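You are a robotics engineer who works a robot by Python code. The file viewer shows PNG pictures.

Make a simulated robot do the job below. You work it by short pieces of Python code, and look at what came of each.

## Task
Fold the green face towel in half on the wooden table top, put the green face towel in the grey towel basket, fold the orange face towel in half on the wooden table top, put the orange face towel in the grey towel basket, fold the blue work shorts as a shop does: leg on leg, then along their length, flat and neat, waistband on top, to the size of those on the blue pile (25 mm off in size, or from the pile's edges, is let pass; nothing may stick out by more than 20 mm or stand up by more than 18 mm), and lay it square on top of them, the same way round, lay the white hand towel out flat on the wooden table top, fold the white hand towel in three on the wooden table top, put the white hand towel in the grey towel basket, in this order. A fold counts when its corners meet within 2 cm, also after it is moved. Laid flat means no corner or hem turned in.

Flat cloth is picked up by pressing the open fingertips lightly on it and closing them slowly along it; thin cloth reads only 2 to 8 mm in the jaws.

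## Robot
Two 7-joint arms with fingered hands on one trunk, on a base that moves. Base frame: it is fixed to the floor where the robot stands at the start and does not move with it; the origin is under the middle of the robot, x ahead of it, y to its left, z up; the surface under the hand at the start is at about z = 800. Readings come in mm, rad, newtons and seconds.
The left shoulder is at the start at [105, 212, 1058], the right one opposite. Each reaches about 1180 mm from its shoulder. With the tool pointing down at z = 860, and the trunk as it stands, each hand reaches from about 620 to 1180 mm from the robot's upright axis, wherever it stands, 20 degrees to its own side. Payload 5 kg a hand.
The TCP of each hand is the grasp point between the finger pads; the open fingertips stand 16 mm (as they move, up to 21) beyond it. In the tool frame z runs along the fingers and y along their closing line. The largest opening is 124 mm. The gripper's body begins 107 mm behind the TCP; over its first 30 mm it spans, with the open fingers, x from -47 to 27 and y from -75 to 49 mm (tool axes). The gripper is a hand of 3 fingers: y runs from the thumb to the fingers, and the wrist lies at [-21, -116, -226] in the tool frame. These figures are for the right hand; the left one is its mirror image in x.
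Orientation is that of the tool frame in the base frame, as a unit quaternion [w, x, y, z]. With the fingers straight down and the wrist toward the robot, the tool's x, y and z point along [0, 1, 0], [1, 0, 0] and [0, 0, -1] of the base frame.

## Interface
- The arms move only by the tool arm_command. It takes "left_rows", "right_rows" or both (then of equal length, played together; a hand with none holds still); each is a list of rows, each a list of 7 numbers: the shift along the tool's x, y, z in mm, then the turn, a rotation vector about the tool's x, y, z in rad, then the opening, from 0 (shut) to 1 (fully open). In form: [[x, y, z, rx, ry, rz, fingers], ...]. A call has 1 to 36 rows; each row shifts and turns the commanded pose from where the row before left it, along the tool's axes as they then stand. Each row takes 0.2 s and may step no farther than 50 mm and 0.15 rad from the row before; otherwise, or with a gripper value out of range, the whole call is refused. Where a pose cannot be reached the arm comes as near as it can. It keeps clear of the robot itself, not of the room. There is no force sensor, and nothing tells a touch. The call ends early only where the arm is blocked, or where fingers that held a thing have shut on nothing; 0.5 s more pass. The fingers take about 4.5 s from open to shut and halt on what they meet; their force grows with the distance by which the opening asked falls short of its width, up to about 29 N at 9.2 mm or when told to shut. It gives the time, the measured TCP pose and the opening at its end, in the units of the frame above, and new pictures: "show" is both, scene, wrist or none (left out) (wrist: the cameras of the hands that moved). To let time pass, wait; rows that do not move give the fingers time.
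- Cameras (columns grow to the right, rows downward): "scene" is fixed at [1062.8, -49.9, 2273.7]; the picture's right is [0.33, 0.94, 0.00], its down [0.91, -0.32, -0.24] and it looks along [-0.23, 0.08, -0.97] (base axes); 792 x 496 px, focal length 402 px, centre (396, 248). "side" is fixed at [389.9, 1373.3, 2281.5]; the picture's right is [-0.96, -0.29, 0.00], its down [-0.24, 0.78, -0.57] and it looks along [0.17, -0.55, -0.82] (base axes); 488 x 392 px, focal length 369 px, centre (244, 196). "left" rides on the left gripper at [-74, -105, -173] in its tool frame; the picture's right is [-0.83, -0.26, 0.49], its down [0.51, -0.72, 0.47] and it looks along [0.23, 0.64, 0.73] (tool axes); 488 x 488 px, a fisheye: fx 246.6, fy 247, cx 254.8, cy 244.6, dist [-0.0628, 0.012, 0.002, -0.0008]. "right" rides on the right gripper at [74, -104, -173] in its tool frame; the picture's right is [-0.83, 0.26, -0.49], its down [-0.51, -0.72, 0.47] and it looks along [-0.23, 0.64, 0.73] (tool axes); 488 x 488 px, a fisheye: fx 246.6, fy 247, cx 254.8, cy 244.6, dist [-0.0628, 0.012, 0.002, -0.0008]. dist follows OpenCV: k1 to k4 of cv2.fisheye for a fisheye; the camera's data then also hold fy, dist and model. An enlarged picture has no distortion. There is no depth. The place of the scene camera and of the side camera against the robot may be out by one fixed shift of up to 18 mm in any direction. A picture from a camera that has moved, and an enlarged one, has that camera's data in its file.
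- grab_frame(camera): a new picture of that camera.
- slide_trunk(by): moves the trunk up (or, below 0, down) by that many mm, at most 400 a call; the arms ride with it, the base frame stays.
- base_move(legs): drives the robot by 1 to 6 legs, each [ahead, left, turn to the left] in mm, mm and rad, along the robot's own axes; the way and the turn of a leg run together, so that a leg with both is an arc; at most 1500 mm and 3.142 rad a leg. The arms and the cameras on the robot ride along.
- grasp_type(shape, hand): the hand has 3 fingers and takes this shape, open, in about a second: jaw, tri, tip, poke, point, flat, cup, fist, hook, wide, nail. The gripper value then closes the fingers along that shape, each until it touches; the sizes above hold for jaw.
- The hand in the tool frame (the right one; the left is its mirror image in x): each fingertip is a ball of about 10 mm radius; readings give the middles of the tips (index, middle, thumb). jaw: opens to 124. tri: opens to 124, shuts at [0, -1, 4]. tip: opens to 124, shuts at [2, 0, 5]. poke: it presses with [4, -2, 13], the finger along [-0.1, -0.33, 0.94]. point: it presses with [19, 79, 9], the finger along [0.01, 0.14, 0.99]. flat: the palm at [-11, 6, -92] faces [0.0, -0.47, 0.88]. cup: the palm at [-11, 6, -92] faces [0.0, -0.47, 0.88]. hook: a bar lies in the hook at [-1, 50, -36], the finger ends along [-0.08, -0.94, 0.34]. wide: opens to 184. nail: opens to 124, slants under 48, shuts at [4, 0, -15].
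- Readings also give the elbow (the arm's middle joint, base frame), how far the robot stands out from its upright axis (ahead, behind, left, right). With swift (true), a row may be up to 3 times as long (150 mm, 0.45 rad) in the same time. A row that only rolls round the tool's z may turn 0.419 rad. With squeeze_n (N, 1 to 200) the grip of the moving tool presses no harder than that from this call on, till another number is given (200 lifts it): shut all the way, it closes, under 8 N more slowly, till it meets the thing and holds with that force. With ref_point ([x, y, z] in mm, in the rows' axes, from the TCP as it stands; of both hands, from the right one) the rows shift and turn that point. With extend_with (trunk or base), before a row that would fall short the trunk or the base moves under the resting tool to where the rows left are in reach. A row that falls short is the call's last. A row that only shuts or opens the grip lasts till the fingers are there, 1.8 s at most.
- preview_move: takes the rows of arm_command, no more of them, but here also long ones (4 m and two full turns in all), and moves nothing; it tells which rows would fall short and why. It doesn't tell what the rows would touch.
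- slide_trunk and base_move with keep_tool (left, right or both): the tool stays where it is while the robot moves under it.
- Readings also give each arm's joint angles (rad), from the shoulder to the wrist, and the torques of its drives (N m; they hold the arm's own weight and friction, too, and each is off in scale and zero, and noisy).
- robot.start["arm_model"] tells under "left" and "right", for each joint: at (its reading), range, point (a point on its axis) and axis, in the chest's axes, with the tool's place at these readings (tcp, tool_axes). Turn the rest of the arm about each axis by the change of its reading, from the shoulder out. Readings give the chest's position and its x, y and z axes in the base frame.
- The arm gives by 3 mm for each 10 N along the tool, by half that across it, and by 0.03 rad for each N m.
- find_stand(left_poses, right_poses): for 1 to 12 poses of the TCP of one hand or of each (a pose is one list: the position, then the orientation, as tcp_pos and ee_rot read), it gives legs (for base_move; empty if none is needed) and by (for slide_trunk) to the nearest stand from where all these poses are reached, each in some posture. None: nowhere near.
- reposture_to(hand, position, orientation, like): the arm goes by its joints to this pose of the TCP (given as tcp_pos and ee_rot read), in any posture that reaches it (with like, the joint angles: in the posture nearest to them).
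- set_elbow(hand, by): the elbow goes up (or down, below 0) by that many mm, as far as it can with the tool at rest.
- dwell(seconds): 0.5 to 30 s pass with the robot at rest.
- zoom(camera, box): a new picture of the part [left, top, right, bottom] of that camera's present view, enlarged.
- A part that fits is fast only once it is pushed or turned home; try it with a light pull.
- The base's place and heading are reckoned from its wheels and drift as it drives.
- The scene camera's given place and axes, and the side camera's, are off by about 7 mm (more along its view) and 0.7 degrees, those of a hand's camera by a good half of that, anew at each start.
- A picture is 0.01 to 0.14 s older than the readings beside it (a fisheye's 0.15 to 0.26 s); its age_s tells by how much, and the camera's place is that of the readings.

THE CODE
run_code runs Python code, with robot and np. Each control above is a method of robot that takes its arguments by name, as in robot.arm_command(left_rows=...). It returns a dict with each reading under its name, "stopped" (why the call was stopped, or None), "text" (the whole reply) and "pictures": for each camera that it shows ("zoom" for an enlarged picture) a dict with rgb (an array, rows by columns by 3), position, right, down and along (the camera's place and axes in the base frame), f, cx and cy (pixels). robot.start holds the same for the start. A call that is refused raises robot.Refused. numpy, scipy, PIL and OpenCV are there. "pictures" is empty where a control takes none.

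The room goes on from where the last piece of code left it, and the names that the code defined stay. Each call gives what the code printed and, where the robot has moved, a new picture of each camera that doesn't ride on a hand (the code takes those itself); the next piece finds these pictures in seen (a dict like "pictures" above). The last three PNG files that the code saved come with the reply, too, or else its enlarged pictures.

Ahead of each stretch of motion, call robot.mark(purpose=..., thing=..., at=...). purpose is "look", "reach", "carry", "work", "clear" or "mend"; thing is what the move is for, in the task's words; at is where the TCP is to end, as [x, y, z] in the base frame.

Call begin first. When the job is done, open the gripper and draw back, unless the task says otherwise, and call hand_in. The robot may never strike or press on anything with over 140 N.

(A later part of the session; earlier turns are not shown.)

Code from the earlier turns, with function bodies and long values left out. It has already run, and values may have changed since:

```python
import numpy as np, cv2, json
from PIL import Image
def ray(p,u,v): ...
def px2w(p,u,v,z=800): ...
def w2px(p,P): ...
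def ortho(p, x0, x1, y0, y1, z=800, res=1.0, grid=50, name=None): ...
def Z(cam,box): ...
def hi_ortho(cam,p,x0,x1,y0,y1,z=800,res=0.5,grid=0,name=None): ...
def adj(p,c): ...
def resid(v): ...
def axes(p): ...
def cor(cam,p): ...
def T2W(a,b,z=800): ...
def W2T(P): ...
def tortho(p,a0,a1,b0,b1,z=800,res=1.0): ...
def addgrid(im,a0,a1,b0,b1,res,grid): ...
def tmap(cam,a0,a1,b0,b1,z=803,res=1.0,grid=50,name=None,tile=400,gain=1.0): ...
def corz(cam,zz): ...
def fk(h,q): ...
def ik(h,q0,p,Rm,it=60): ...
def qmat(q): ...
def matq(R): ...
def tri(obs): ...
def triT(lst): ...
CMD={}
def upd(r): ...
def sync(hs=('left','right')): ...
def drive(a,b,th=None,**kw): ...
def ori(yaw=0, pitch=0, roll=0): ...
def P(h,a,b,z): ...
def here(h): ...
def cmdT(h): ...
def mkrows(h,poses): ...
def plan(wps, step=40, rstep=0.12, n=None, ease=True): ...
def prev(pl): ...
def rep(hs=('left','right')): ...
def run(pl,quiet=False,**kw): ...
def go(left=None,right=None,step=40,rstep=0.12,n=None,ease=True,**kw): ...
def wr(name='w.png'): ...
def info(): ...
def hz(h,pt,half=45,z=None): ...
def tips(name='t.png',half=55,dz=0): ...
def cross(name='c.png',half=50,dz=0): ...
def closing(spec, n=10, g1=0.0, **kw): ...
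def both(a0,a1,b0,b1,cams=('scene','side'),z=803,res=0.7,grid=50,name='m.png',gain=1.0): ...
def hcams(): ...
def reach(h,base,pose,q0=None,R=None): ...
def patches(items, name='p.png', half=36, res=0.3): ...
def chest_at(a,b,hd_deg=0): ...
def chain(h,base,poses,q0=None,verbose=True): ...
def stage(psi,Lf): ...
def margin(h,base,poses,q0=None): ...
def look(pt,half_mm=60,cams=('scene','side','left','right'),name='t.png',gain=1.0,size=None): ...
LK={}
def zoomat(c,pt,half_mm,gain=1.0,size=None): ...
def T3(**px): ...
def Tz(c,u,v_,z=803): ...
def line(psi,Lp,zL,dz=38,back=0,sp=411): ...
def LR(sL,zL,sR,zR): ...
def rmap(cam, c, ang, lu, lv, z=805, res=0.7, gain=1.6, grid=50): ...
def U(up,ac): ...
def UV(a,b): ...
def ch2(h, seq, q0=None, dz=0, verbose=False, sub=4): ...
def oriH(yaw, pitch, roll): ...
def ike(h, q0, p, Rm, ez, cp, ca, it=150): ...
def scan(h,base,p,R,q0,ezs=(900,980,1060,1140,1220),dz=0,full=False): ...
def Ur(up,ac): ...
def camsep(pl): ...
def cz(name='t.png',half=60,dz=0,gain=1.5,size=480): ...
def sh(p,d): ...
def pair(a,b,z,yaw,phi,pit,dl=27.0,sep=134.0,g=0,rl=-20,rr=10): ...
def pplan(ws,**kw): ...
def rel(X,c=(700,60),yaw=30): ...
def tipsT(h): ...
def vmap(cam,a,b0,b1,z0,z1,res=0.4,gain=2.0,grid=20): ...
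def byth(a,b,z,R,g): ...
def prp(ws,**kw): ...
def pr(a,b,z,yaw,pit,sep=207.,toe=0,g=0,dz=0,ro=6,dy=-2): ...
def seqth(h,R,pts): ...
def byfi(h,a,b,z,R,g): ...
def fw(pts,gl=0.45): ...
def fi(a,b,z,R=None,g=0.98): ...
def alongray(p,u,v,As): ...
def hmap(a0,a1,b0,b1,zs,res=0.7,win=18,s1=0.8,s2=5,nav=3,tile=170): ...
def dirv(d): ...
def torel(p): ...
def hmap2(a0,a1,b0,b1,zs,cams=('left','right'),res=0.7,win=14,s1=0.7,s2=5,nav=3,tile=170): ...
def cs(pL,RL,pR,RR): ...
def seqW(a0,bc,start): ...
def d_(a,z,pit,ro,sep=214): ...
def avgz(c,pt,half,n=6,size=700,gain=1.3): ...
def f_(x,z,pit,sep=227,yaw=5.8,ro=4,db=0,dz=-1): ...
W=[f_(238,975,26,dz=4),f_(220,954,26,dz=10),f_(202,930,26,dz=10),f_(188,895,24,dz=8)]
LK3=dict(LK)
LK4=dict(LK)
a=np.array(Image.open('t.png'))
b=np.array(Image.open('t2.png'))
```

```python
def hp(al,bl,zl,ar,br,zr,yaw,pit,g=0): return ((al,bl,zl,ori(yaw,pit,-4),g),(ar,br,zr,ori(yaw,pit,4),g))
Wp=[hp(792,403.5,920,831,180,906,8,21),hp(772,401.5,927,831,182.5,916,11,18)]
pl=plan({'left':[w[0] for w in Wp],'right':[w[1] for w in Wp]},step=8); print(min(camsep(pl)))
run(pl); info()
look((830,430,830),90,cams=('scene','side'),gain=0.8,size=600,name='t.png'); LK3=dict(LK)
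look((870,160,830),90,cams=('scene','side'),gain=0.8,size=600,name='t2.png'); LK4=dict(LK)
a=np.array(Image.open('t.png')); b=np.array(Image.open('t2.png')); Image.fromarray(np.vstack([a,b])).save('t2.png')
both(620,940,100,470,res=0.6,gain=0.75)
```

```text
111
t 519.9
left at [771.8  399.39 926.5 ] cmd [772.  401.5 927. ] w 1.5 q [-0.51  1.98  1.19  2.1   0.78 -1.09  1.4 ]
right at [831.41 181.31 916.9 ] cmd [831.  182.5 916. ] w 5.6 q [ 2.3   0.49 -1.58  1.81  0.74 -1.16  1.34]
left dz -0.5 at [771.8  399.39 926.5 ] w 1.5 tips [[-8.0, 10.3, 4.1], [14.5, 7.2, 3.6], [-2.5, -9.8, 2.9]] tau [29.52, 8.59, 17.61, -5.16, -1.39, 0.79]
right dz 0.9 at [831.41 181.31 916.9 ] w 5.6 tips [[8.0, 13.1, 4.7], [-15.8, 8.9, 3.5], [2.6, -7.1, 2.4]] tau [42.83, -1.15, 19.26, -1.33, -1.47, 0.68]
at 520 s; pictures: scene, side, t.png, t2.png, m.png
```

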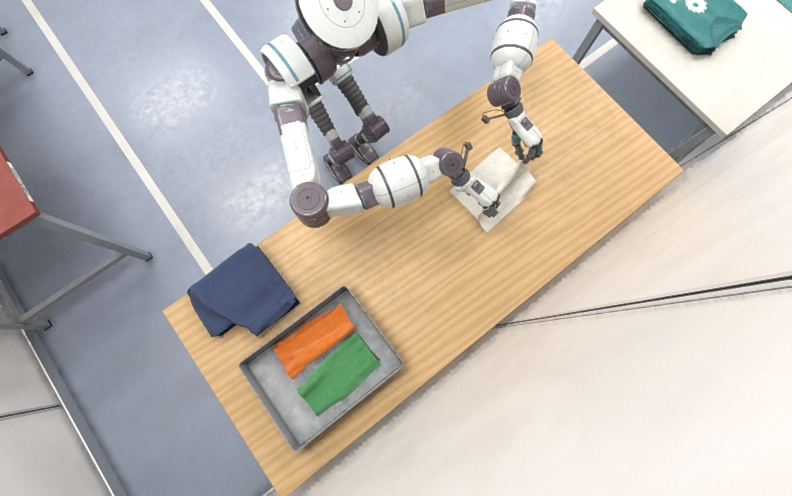

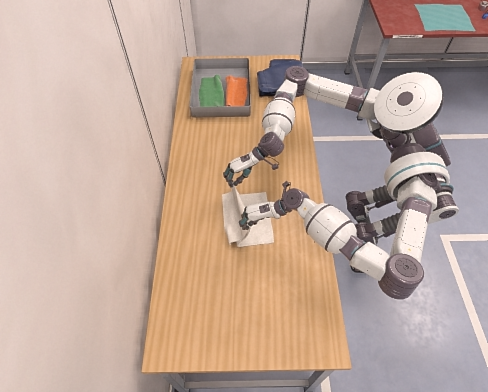

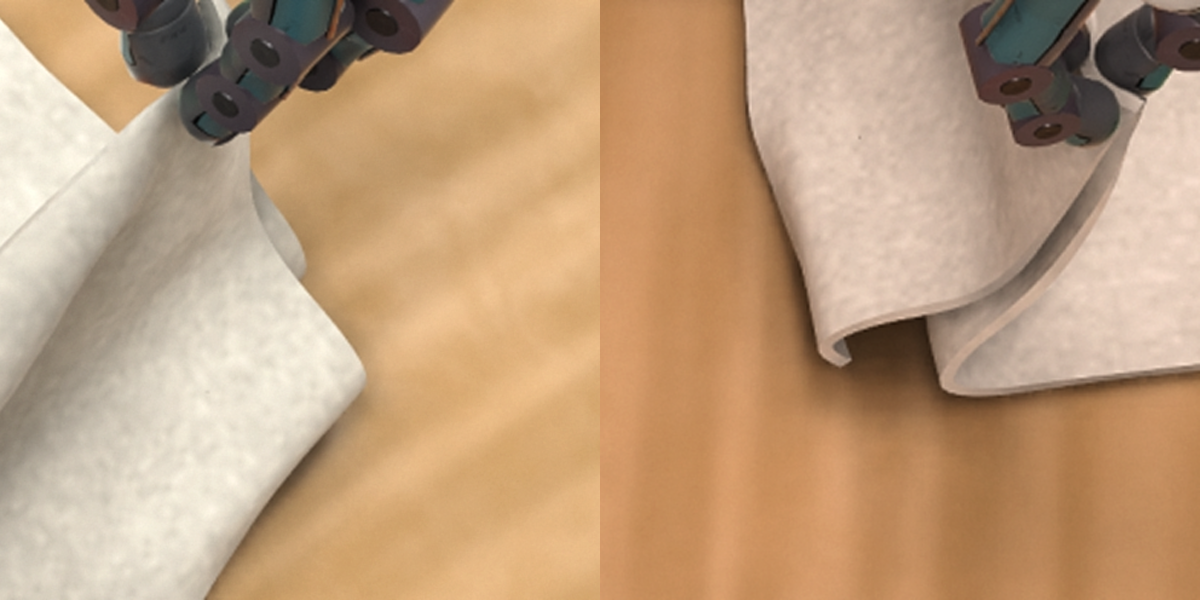

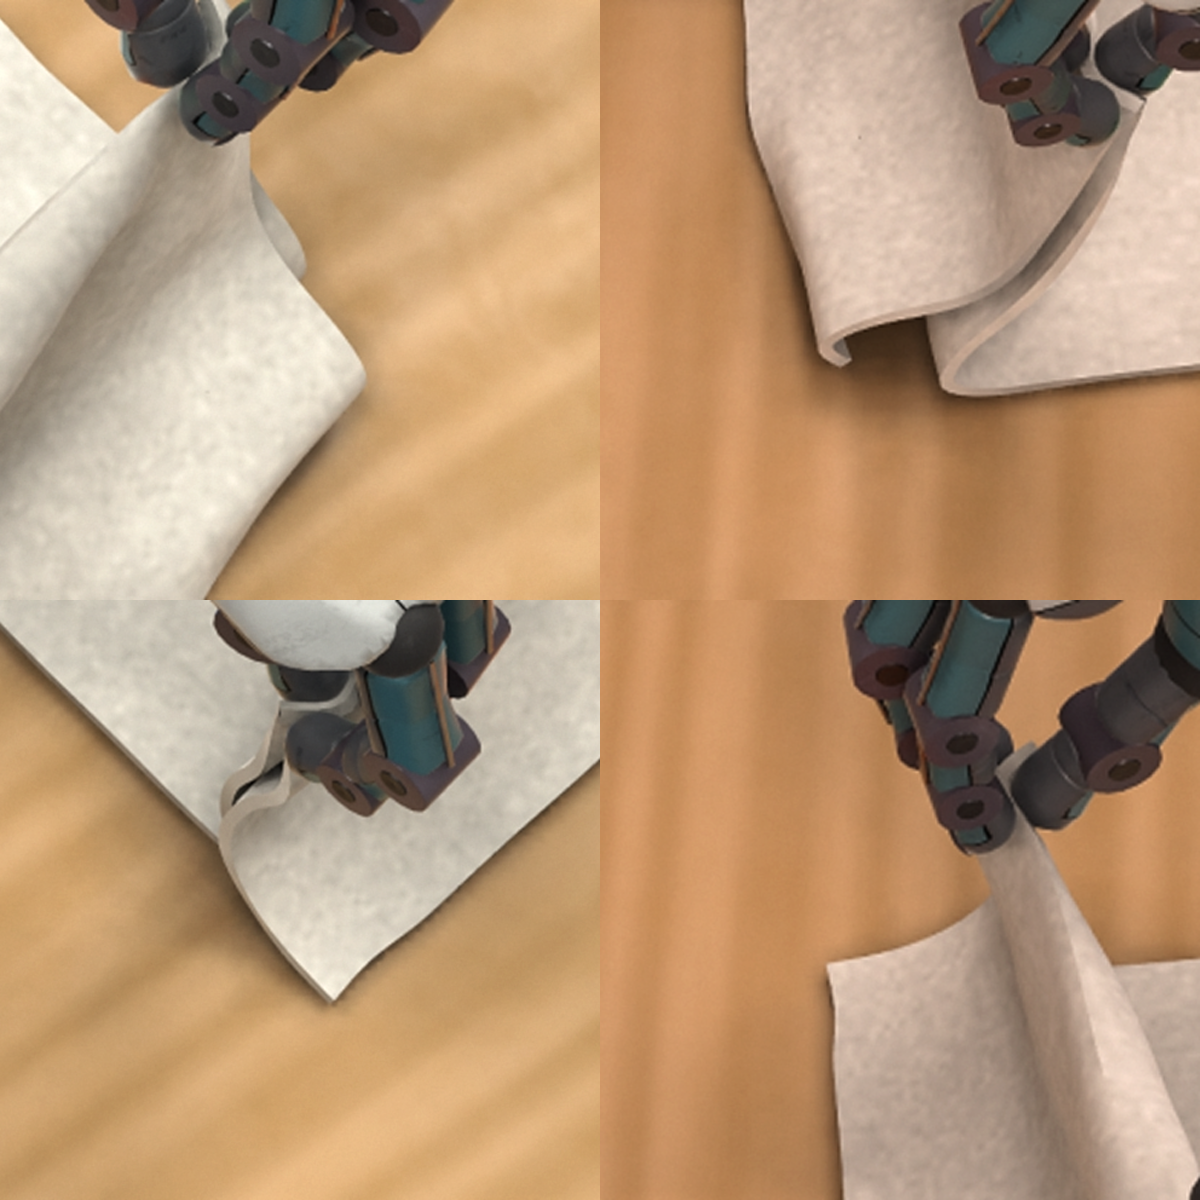

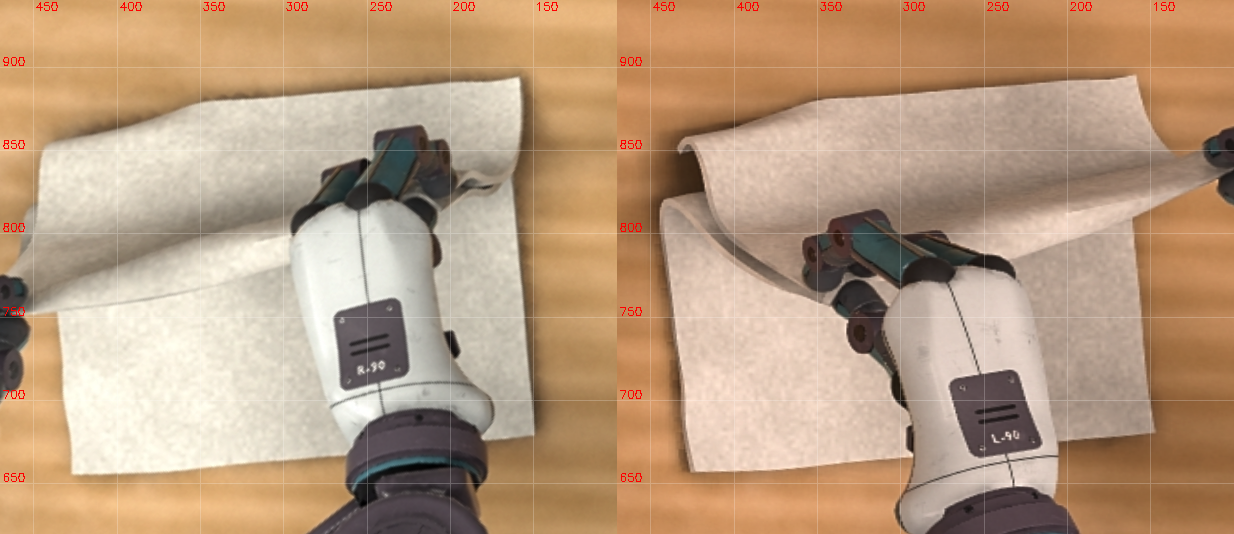

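```python
Wp=[hp(737,398,897,802,180,889,13,16),hp(706,395.5,860,773,178,856,14,14),hp(689,394,828,756,176.5,829,14,12)]
pl=plan({'left':[w[0] for w in Wp],'right':[w[1] for w in Wp]},step=11); print(min(camsep(pl)))
run(pl); info()
look((830,430,815),70,cams=('scene','side'),gain=0.8,size=600,name='t.png'); LK3=dict(LK)
look((870,160,815),70,cams=('scene','side'),gain=0.8,size=600,name='t2.png'); LK4=dict(LK)
a=np.array(Image.open('t.png')); b=np.array(Image.open('t2.png')); Image.fromarray(np.vstack([a,b])).save('t2.png')
both(620,940,100,470,res=0.5,gain=0.75); wr();
```

```text
112
t 523.8
left at [688.65 392.79 827.7 ] cmd [689. 394. 828.] w 1.5 q [-0.58  1.92  1.1   2.27  0.68 -1.16  1.56]
right at [757.37 176.04 829.8 ] cmd [756.  176.5 829. ] w 5.6 q [ 2.22  0.54 -1.63  1.96  0.72 -1.18  1.39]
left dz -0.3 at [688.65 392.79 827.7 ] w 1.5 tips [[-8.0, 10.3, 4.1], [14.5, 7.2, 3.6], [-1.2, -9.8, 3.4]] tau [25.4, 8.0, 16.72, -2.36, -1.37, 0.27]
right dz 0.8 at [757.37 176.04 829.8 ] w 5.6 tips [[8.0, 13.1, 4.7], [-16.1, 8.9, 2.8], [2.6, -7.1, 2.4]] tau [41.07, -0.84, 18.09, -1.61, -1.34, 0.36]
at 524 s; pictures: scene, side, t2.png, m.png, w.png
```

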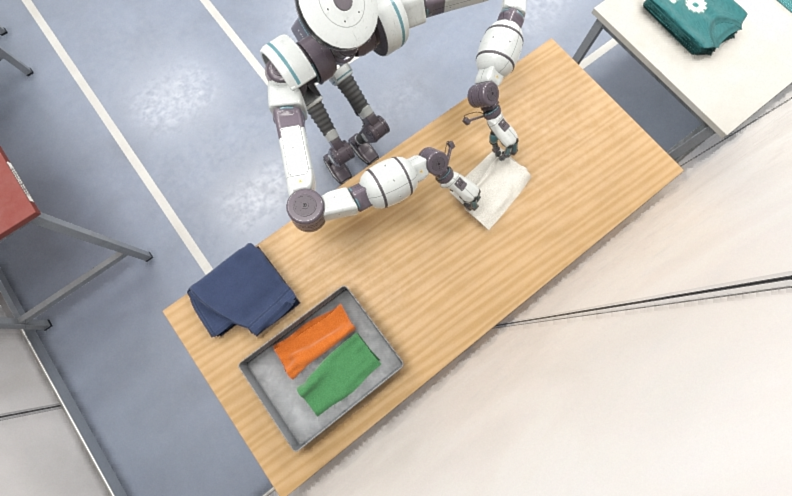

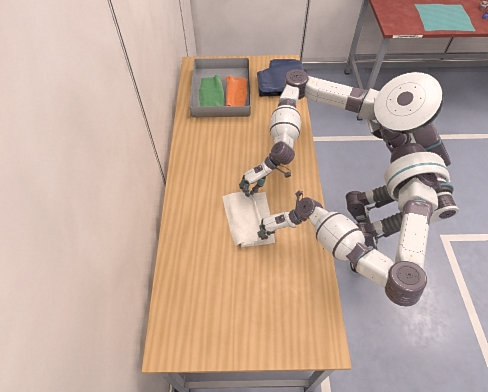

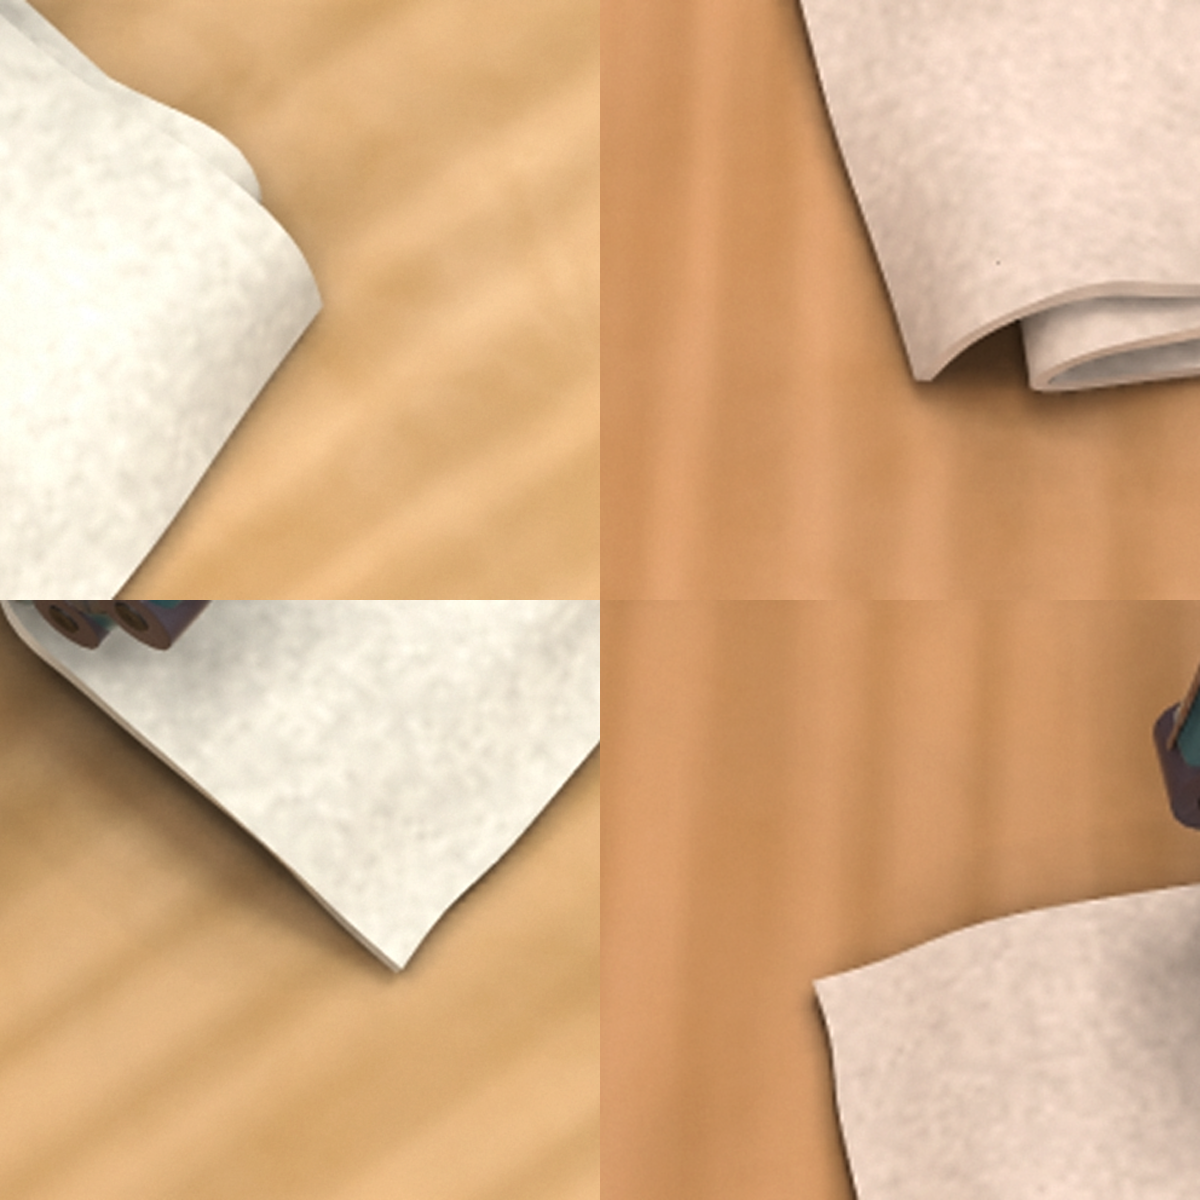

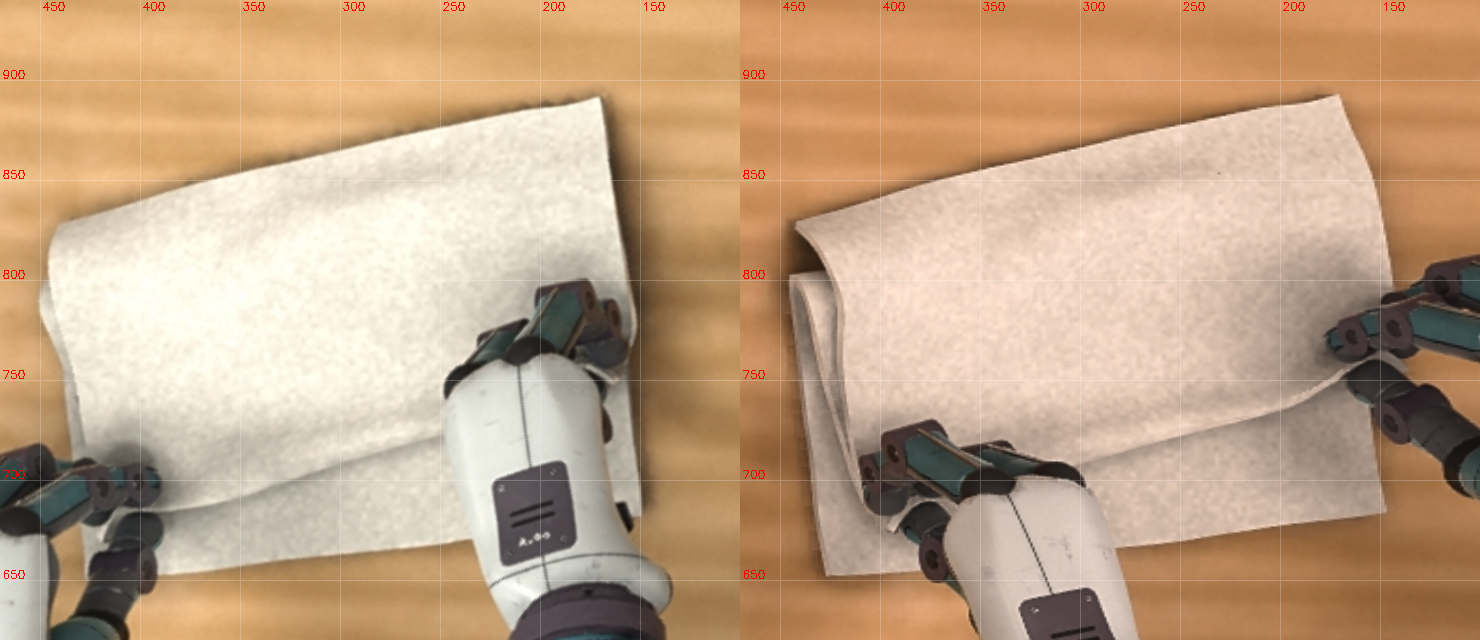

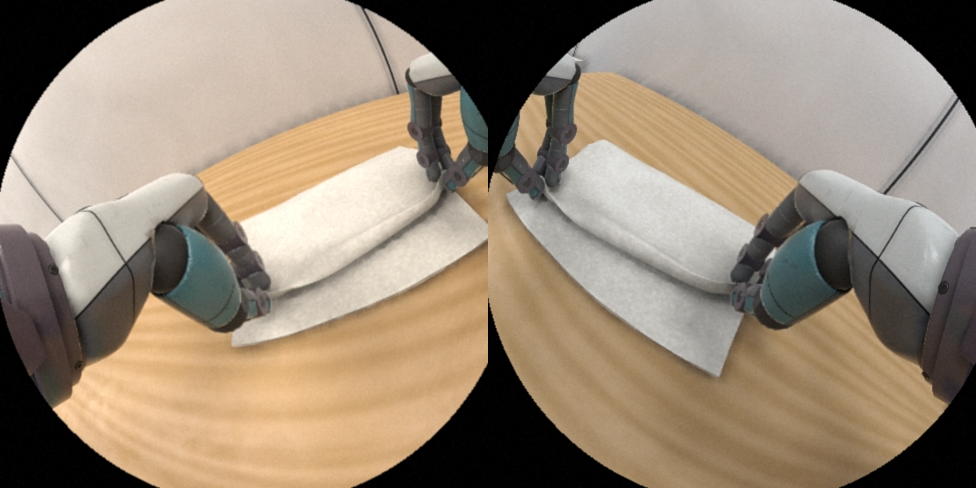

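```python
robot.mark(purpose='mend',thing='white hand towel',at=T2W(852,188,870).tolist())
RLs=ori(12,-10,-3); RRs=ori(10,-10,3)
pl={'left':[],'right':[]}
for h in pl:
    p,R=CMD[h]
    for i,g in enumerate((0.07,0.12,0.17,0.22)): pl[h].append((p+np.array([0,0,1.0*(i+1)]),R,g))
run(pl,quiet=True)
go(left=[(692,395,852,ori(13,8,-4),0.25),(745,404,876,ori(13,0,-3),0.25),(795,412,872,RLs,0.25)],right=[(759,177,853,ori(13,8,4),0.25),(805,183,876,ori(12,0,3),0.25),(850,188,872,RRs,0.25)],step=14); info()
both(620,940,100,470,res=0.5,gain=0.75); wr()
look((815,430,812),50,gain=0.8,size=480,name='t.png'); LK3=dict(LK)
look((870,175,812),50,gain=0.8,size=480,name='t2.png'); LK4=dict(LK)
a=np.array(Image.open('t.png')); b=np.array(Image.open('t2.png')); Image.fromarray(np.hstack([a,b])).save('t2.png'); both(620,940,100,470,res=0.5,gain=0.75); wr();
```

```text
t 528.0
left at [795.19 410.21 872.3 ] cmd [795. 412. 872.] w 30.1 q [-0.54  2.15  1.18  1.74  1.39 -1.15  1.03]
right at [850.97 187.24 872.9 ] cmd [850. 188. 872.] w 30.4 q [ 2.31  0.32 -1.57  1.4   1.29 -1.29  0.97]
left dz 0.3 at [795.19 410.21 872.3 ] w 30.1 tips [[-9.1, 25.2, 4.5], [14.0, 25.0, 4.7], [1.6, -25.1, 3.2]] tau [34.97, 7.81, 18.26, -6.25, -0.61, 1.23]
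right dz 0.9 at [850.97 187.24 872.9 ] w 30.4 tips [[8.9, 24.9, 4.4], [-15.7, 25.7, 5.1], [-0.8, -26.1, 3.6]] tau [48.15, -0.39, 16.58, -1.75, -0.49, 0.64]
at 528 s; pictures: scene, side, t2.png, m.png, w.png
```

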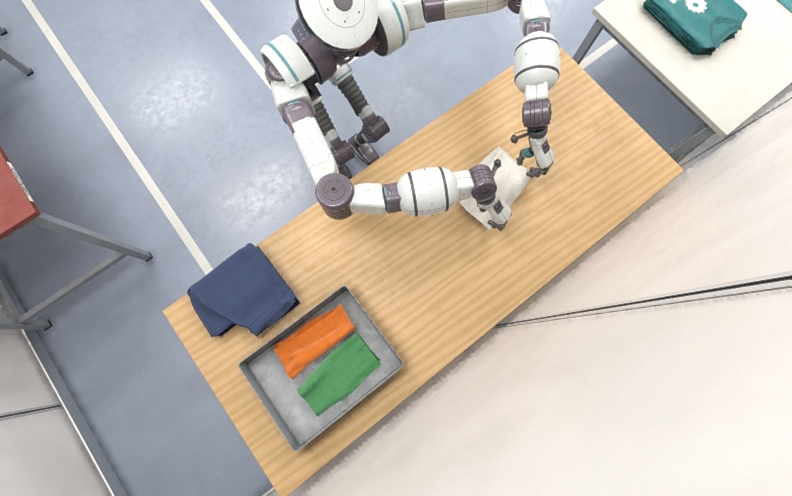

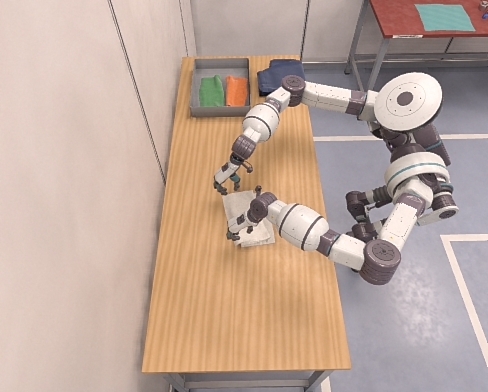

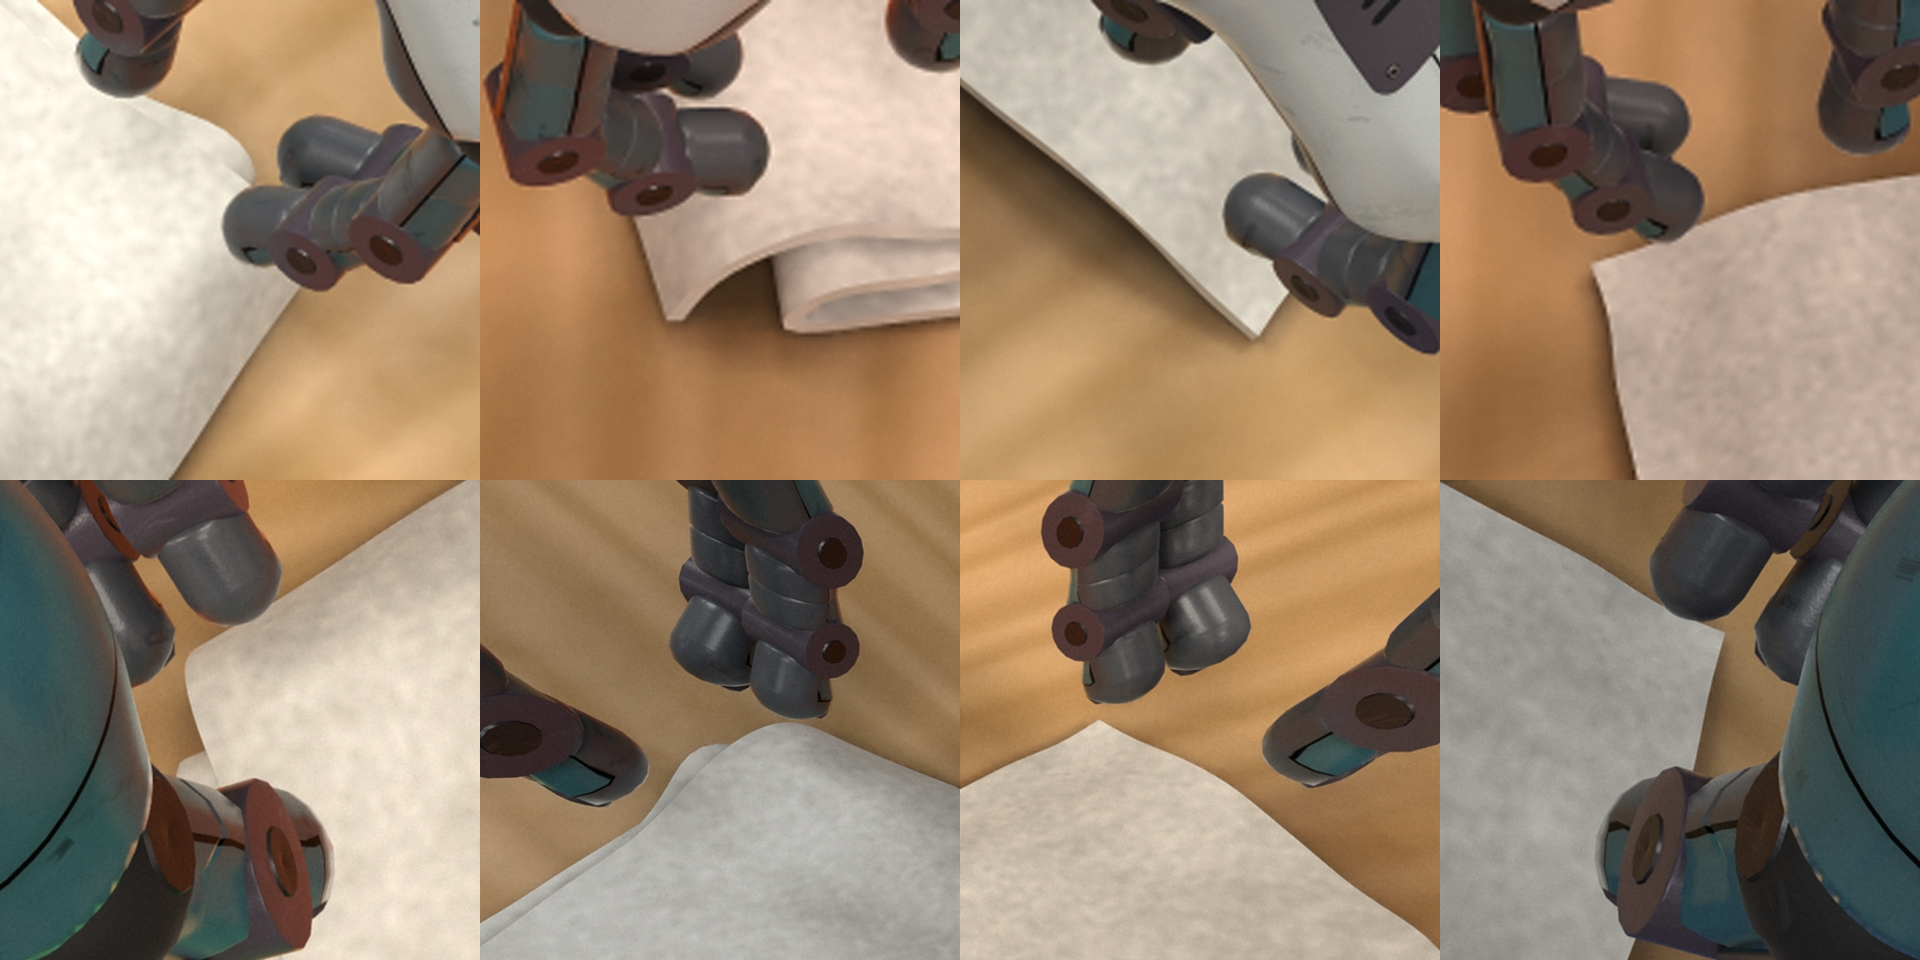

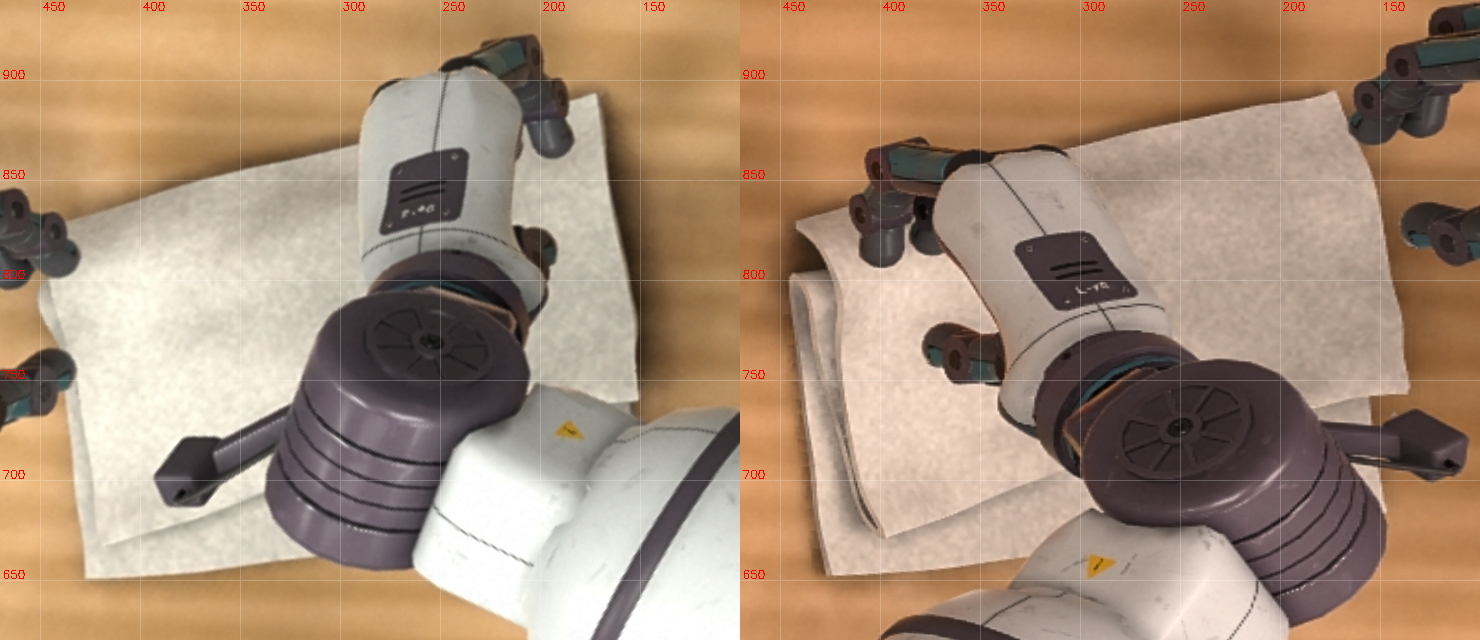

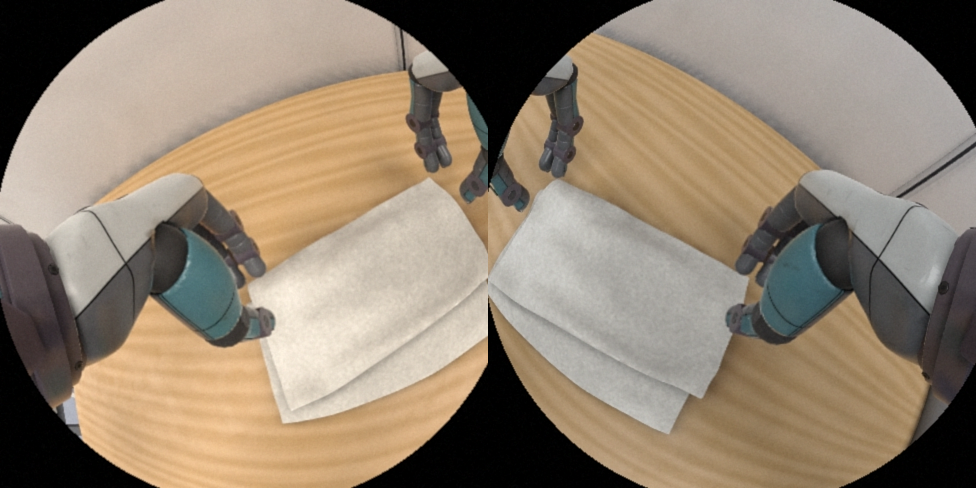

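```python
RLs=ori(15,-22,-3); RRs=ori(9,-22,3)
l=byfi('left',824,417.5,810.8,RLs,0.25); r=byfi('right',879.5,194,813,RRs,0.25); print(np.round(l[:3],1),np.round(r[:3],1))
robot.mark(purpose='mend',thing='white hand towel',at=T2W(r[0]+50,r[1]+8,825).tolist())
pl=plan({'left':[(l[0],l[1],852,RLs,0.25),(l[0],l[1],l[2]-2.8,RLs,0.25)],'right':[(r[0],r[1],854,RRs,0.25),(r[0],r[1],r[2]-2.8,RRs,0.25)]},step=7,rstep=0.08); print(min(camsep(pl)))
run(pl); info(); print(tipsT('left'),tipsT('right'))
look((825,430,810),45,cams=('scene','side'),gain=0.8,size=600,name='t.png'); LK3=dict(LK)
look((880,180,810),45,cams=('scene','side'),gain=0.8,size=600,name='t2.png'); LK4=dict(LK)
a=np.array(Image.open('t.png')); b=np.array(Image.open('t2.png')); Image.fromarray(np.vstack([a,b])).save('t2.png'); cz(half=60,dz=10,gain=0.8)
```

```text
[803.9 408.8 825.2] [857.6 193.8 827.4]
97
t 530.2
left at [804.2  407.19 824.3 ] cmd [803.87 408.76 822.35] w 30.2 q [-0.62  2.24  1.17  1.56  1.57 -1.21  0.95]
right at [858.26 193.14 826.2 ] cmd [857.56 193.8  824.55] w 30.5 q [ 2.25  0.22 -1.57  1.17  1.43 -1.38  0.83]
left dz 1.9 at [804.2  407.19 824.3 ] w 30.2 tips [[-9.1, 25.2, 4.5], [14.0, 25.0, 4.7], [1.6, -25.1, 3.2]] tau [36.1, 5.94, 16.46, -5.56, -0.13, 0.83]
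right dz 1.6 at [858.26 193.14 826.2 ] w 30.5 tips [[8.9, 24.9, 4.4], [-15.7, 25.7, 5.1], [-0.8, -26.1, 3.6]] tau [48.87, -0.31, 14.73, 0.29, -0.32, 0.53]
[[827.8 403.8 811.2]
 [821.2 425.9 809.9]
 [780.1 402.3 830.6]] [[878.3 205.5 813.3]
 [882.1 181.3 811.2]
 [833.1 188.6 832.5]]
at 530 s; pictures: scene, side, t2.png, t.png
```

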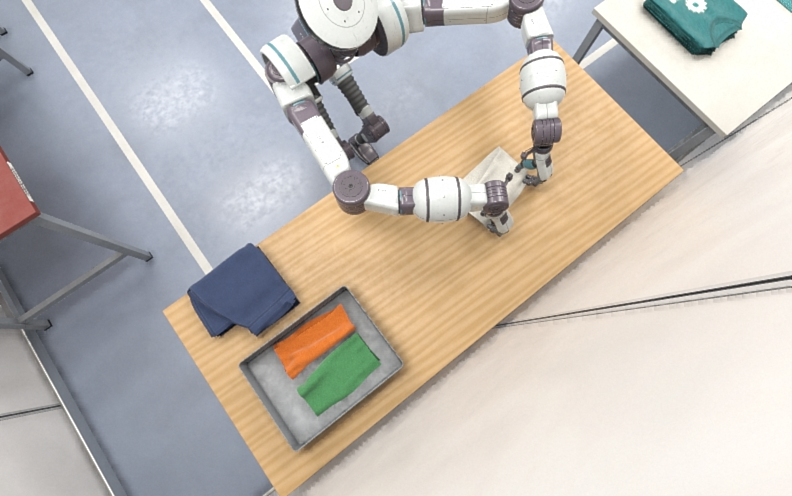

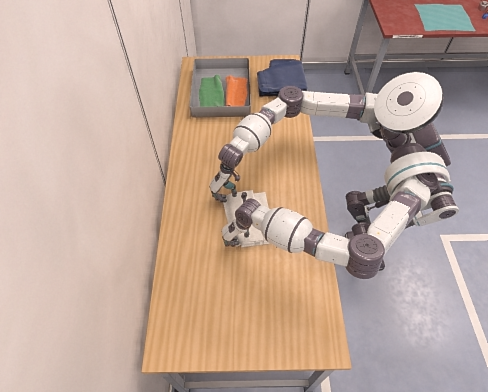

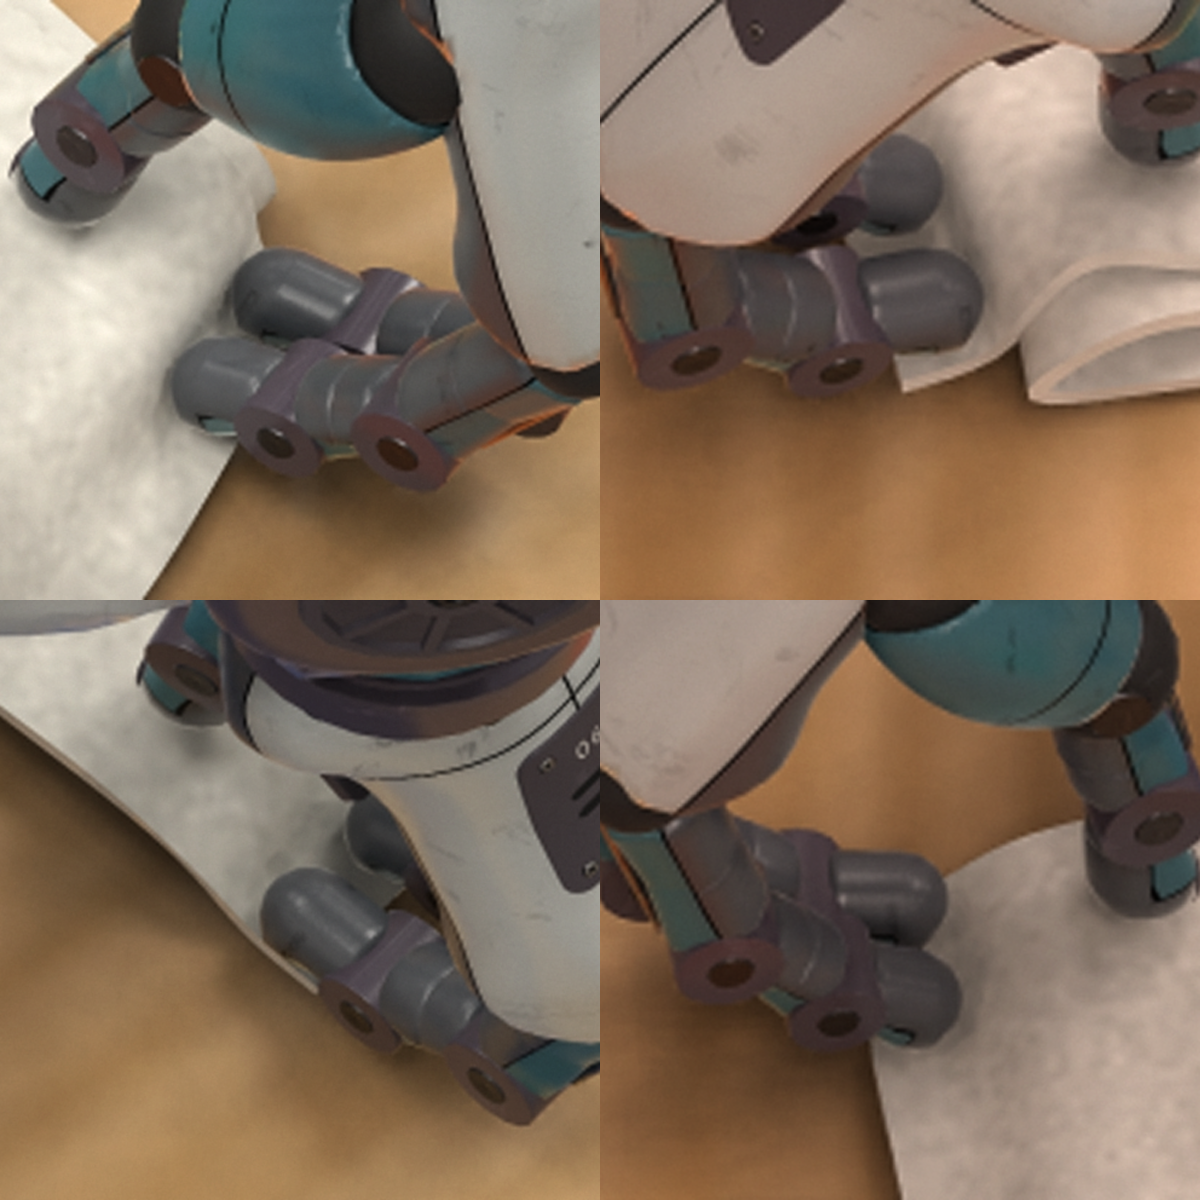

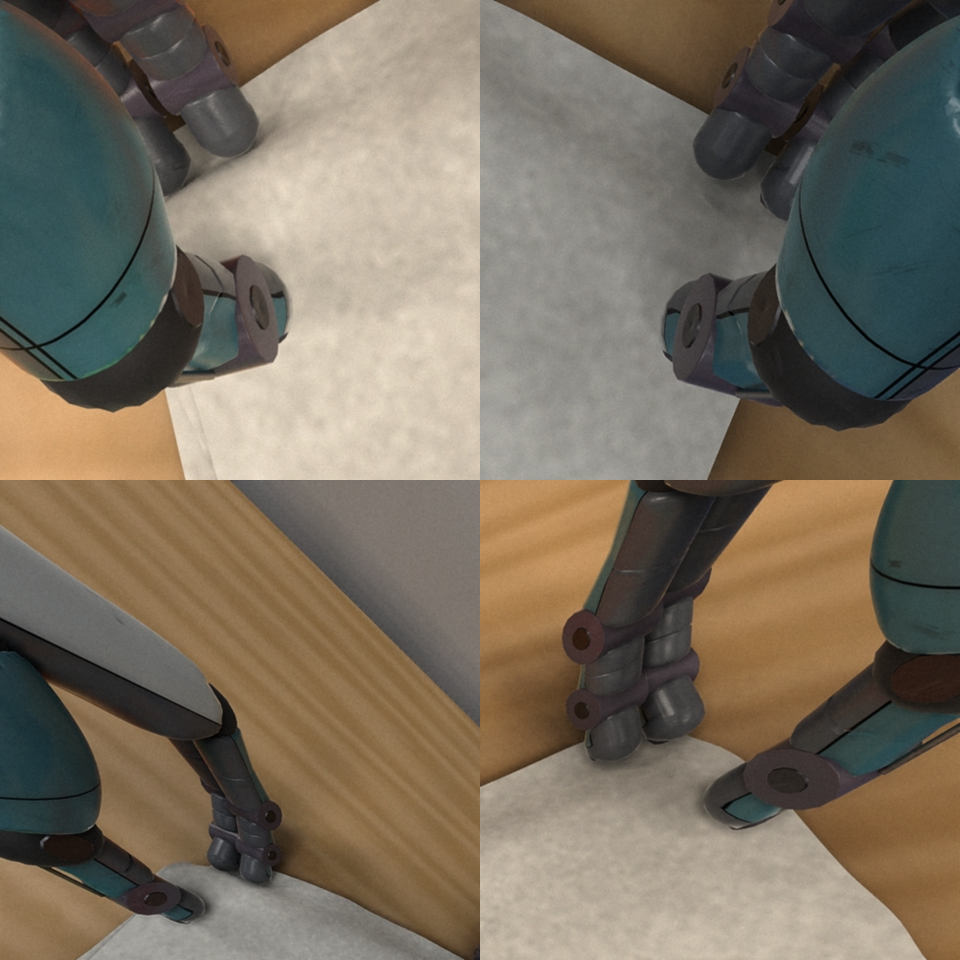

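```python
RLs2=ori(9,-20,-3); RRs2=ori(7,-20,3)
l2=byfi('left',824+72,417.5+7.5,810.0,RLs2,0.25); r2=byfi('right',879.5+45,194+4,811.4,RRs2,0.25)
pl=plan({'left':[(l2[0],l2[1],l2[2]-2.5,RLs2,0.25)],'right':[(r2[0],r2[1],r2[2]-2.5,RRs2,0.25)]},step=9,rstep=0.08); print(min(camsep(pl)))
r_=robot.preview_move(**{h+'_rows':mkrows(h,pl[h]) for h in pl}); print(r_['text'][:40])
if 'every row is in reach' in r_['text']:
    run(pl); info(); print(tipsT('left'),tipsT('right')); both(620,980,100,490,res=0.5,gain=0.75); wr(); cz(half=60,dz=10,gain=0.8)
```

```text
97
every row is in reach
left fingertips at
t 532.9
left at [873.69 417.01 823.8 ] cmd [874.59 418.33 821.09] w 29.8 q [-0.68  2.35  1.21  1.32  1.62 -1.17  0.72]
right at [902.24 197.1  825.5 ] cmd [902.08 198.5  822.49] w 30.5 q [ 2.24  0.15 -1.55  1.    1.4  -1.34  0.78]
left dz 2.7 at [873.69 417.01 823.8 ] w 29.8 tips [[-9.1, 25.2, 4.5], [16.9, 25.3, 4.7], [1.6, -25.1, 3.2]] tau [39.69, 4.75, 15.3, -5.7, -0.46, 1.4]
right dz 3.0 at [902.24 197.1  825.5 ] w 30.5 tips [[8.5, 26.2, 4.6], [-14.8, 25.0, 5.1], [-0.8, -26.1, 3.6]] tau [48.8, -0.64, 12.6, -0.51, -0.67, 0.68]
[[897.2 411.4 811.4]
 [892.6 437.  810. ]
 [849.1 414.4 829.3]] [[924.3 208.6 812.8]
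 [925.4 185.3 811.5]
 [876.7 193.4 830.9]]
at 533 s; pictures: scene, side, m.png, w.png, t.png
```

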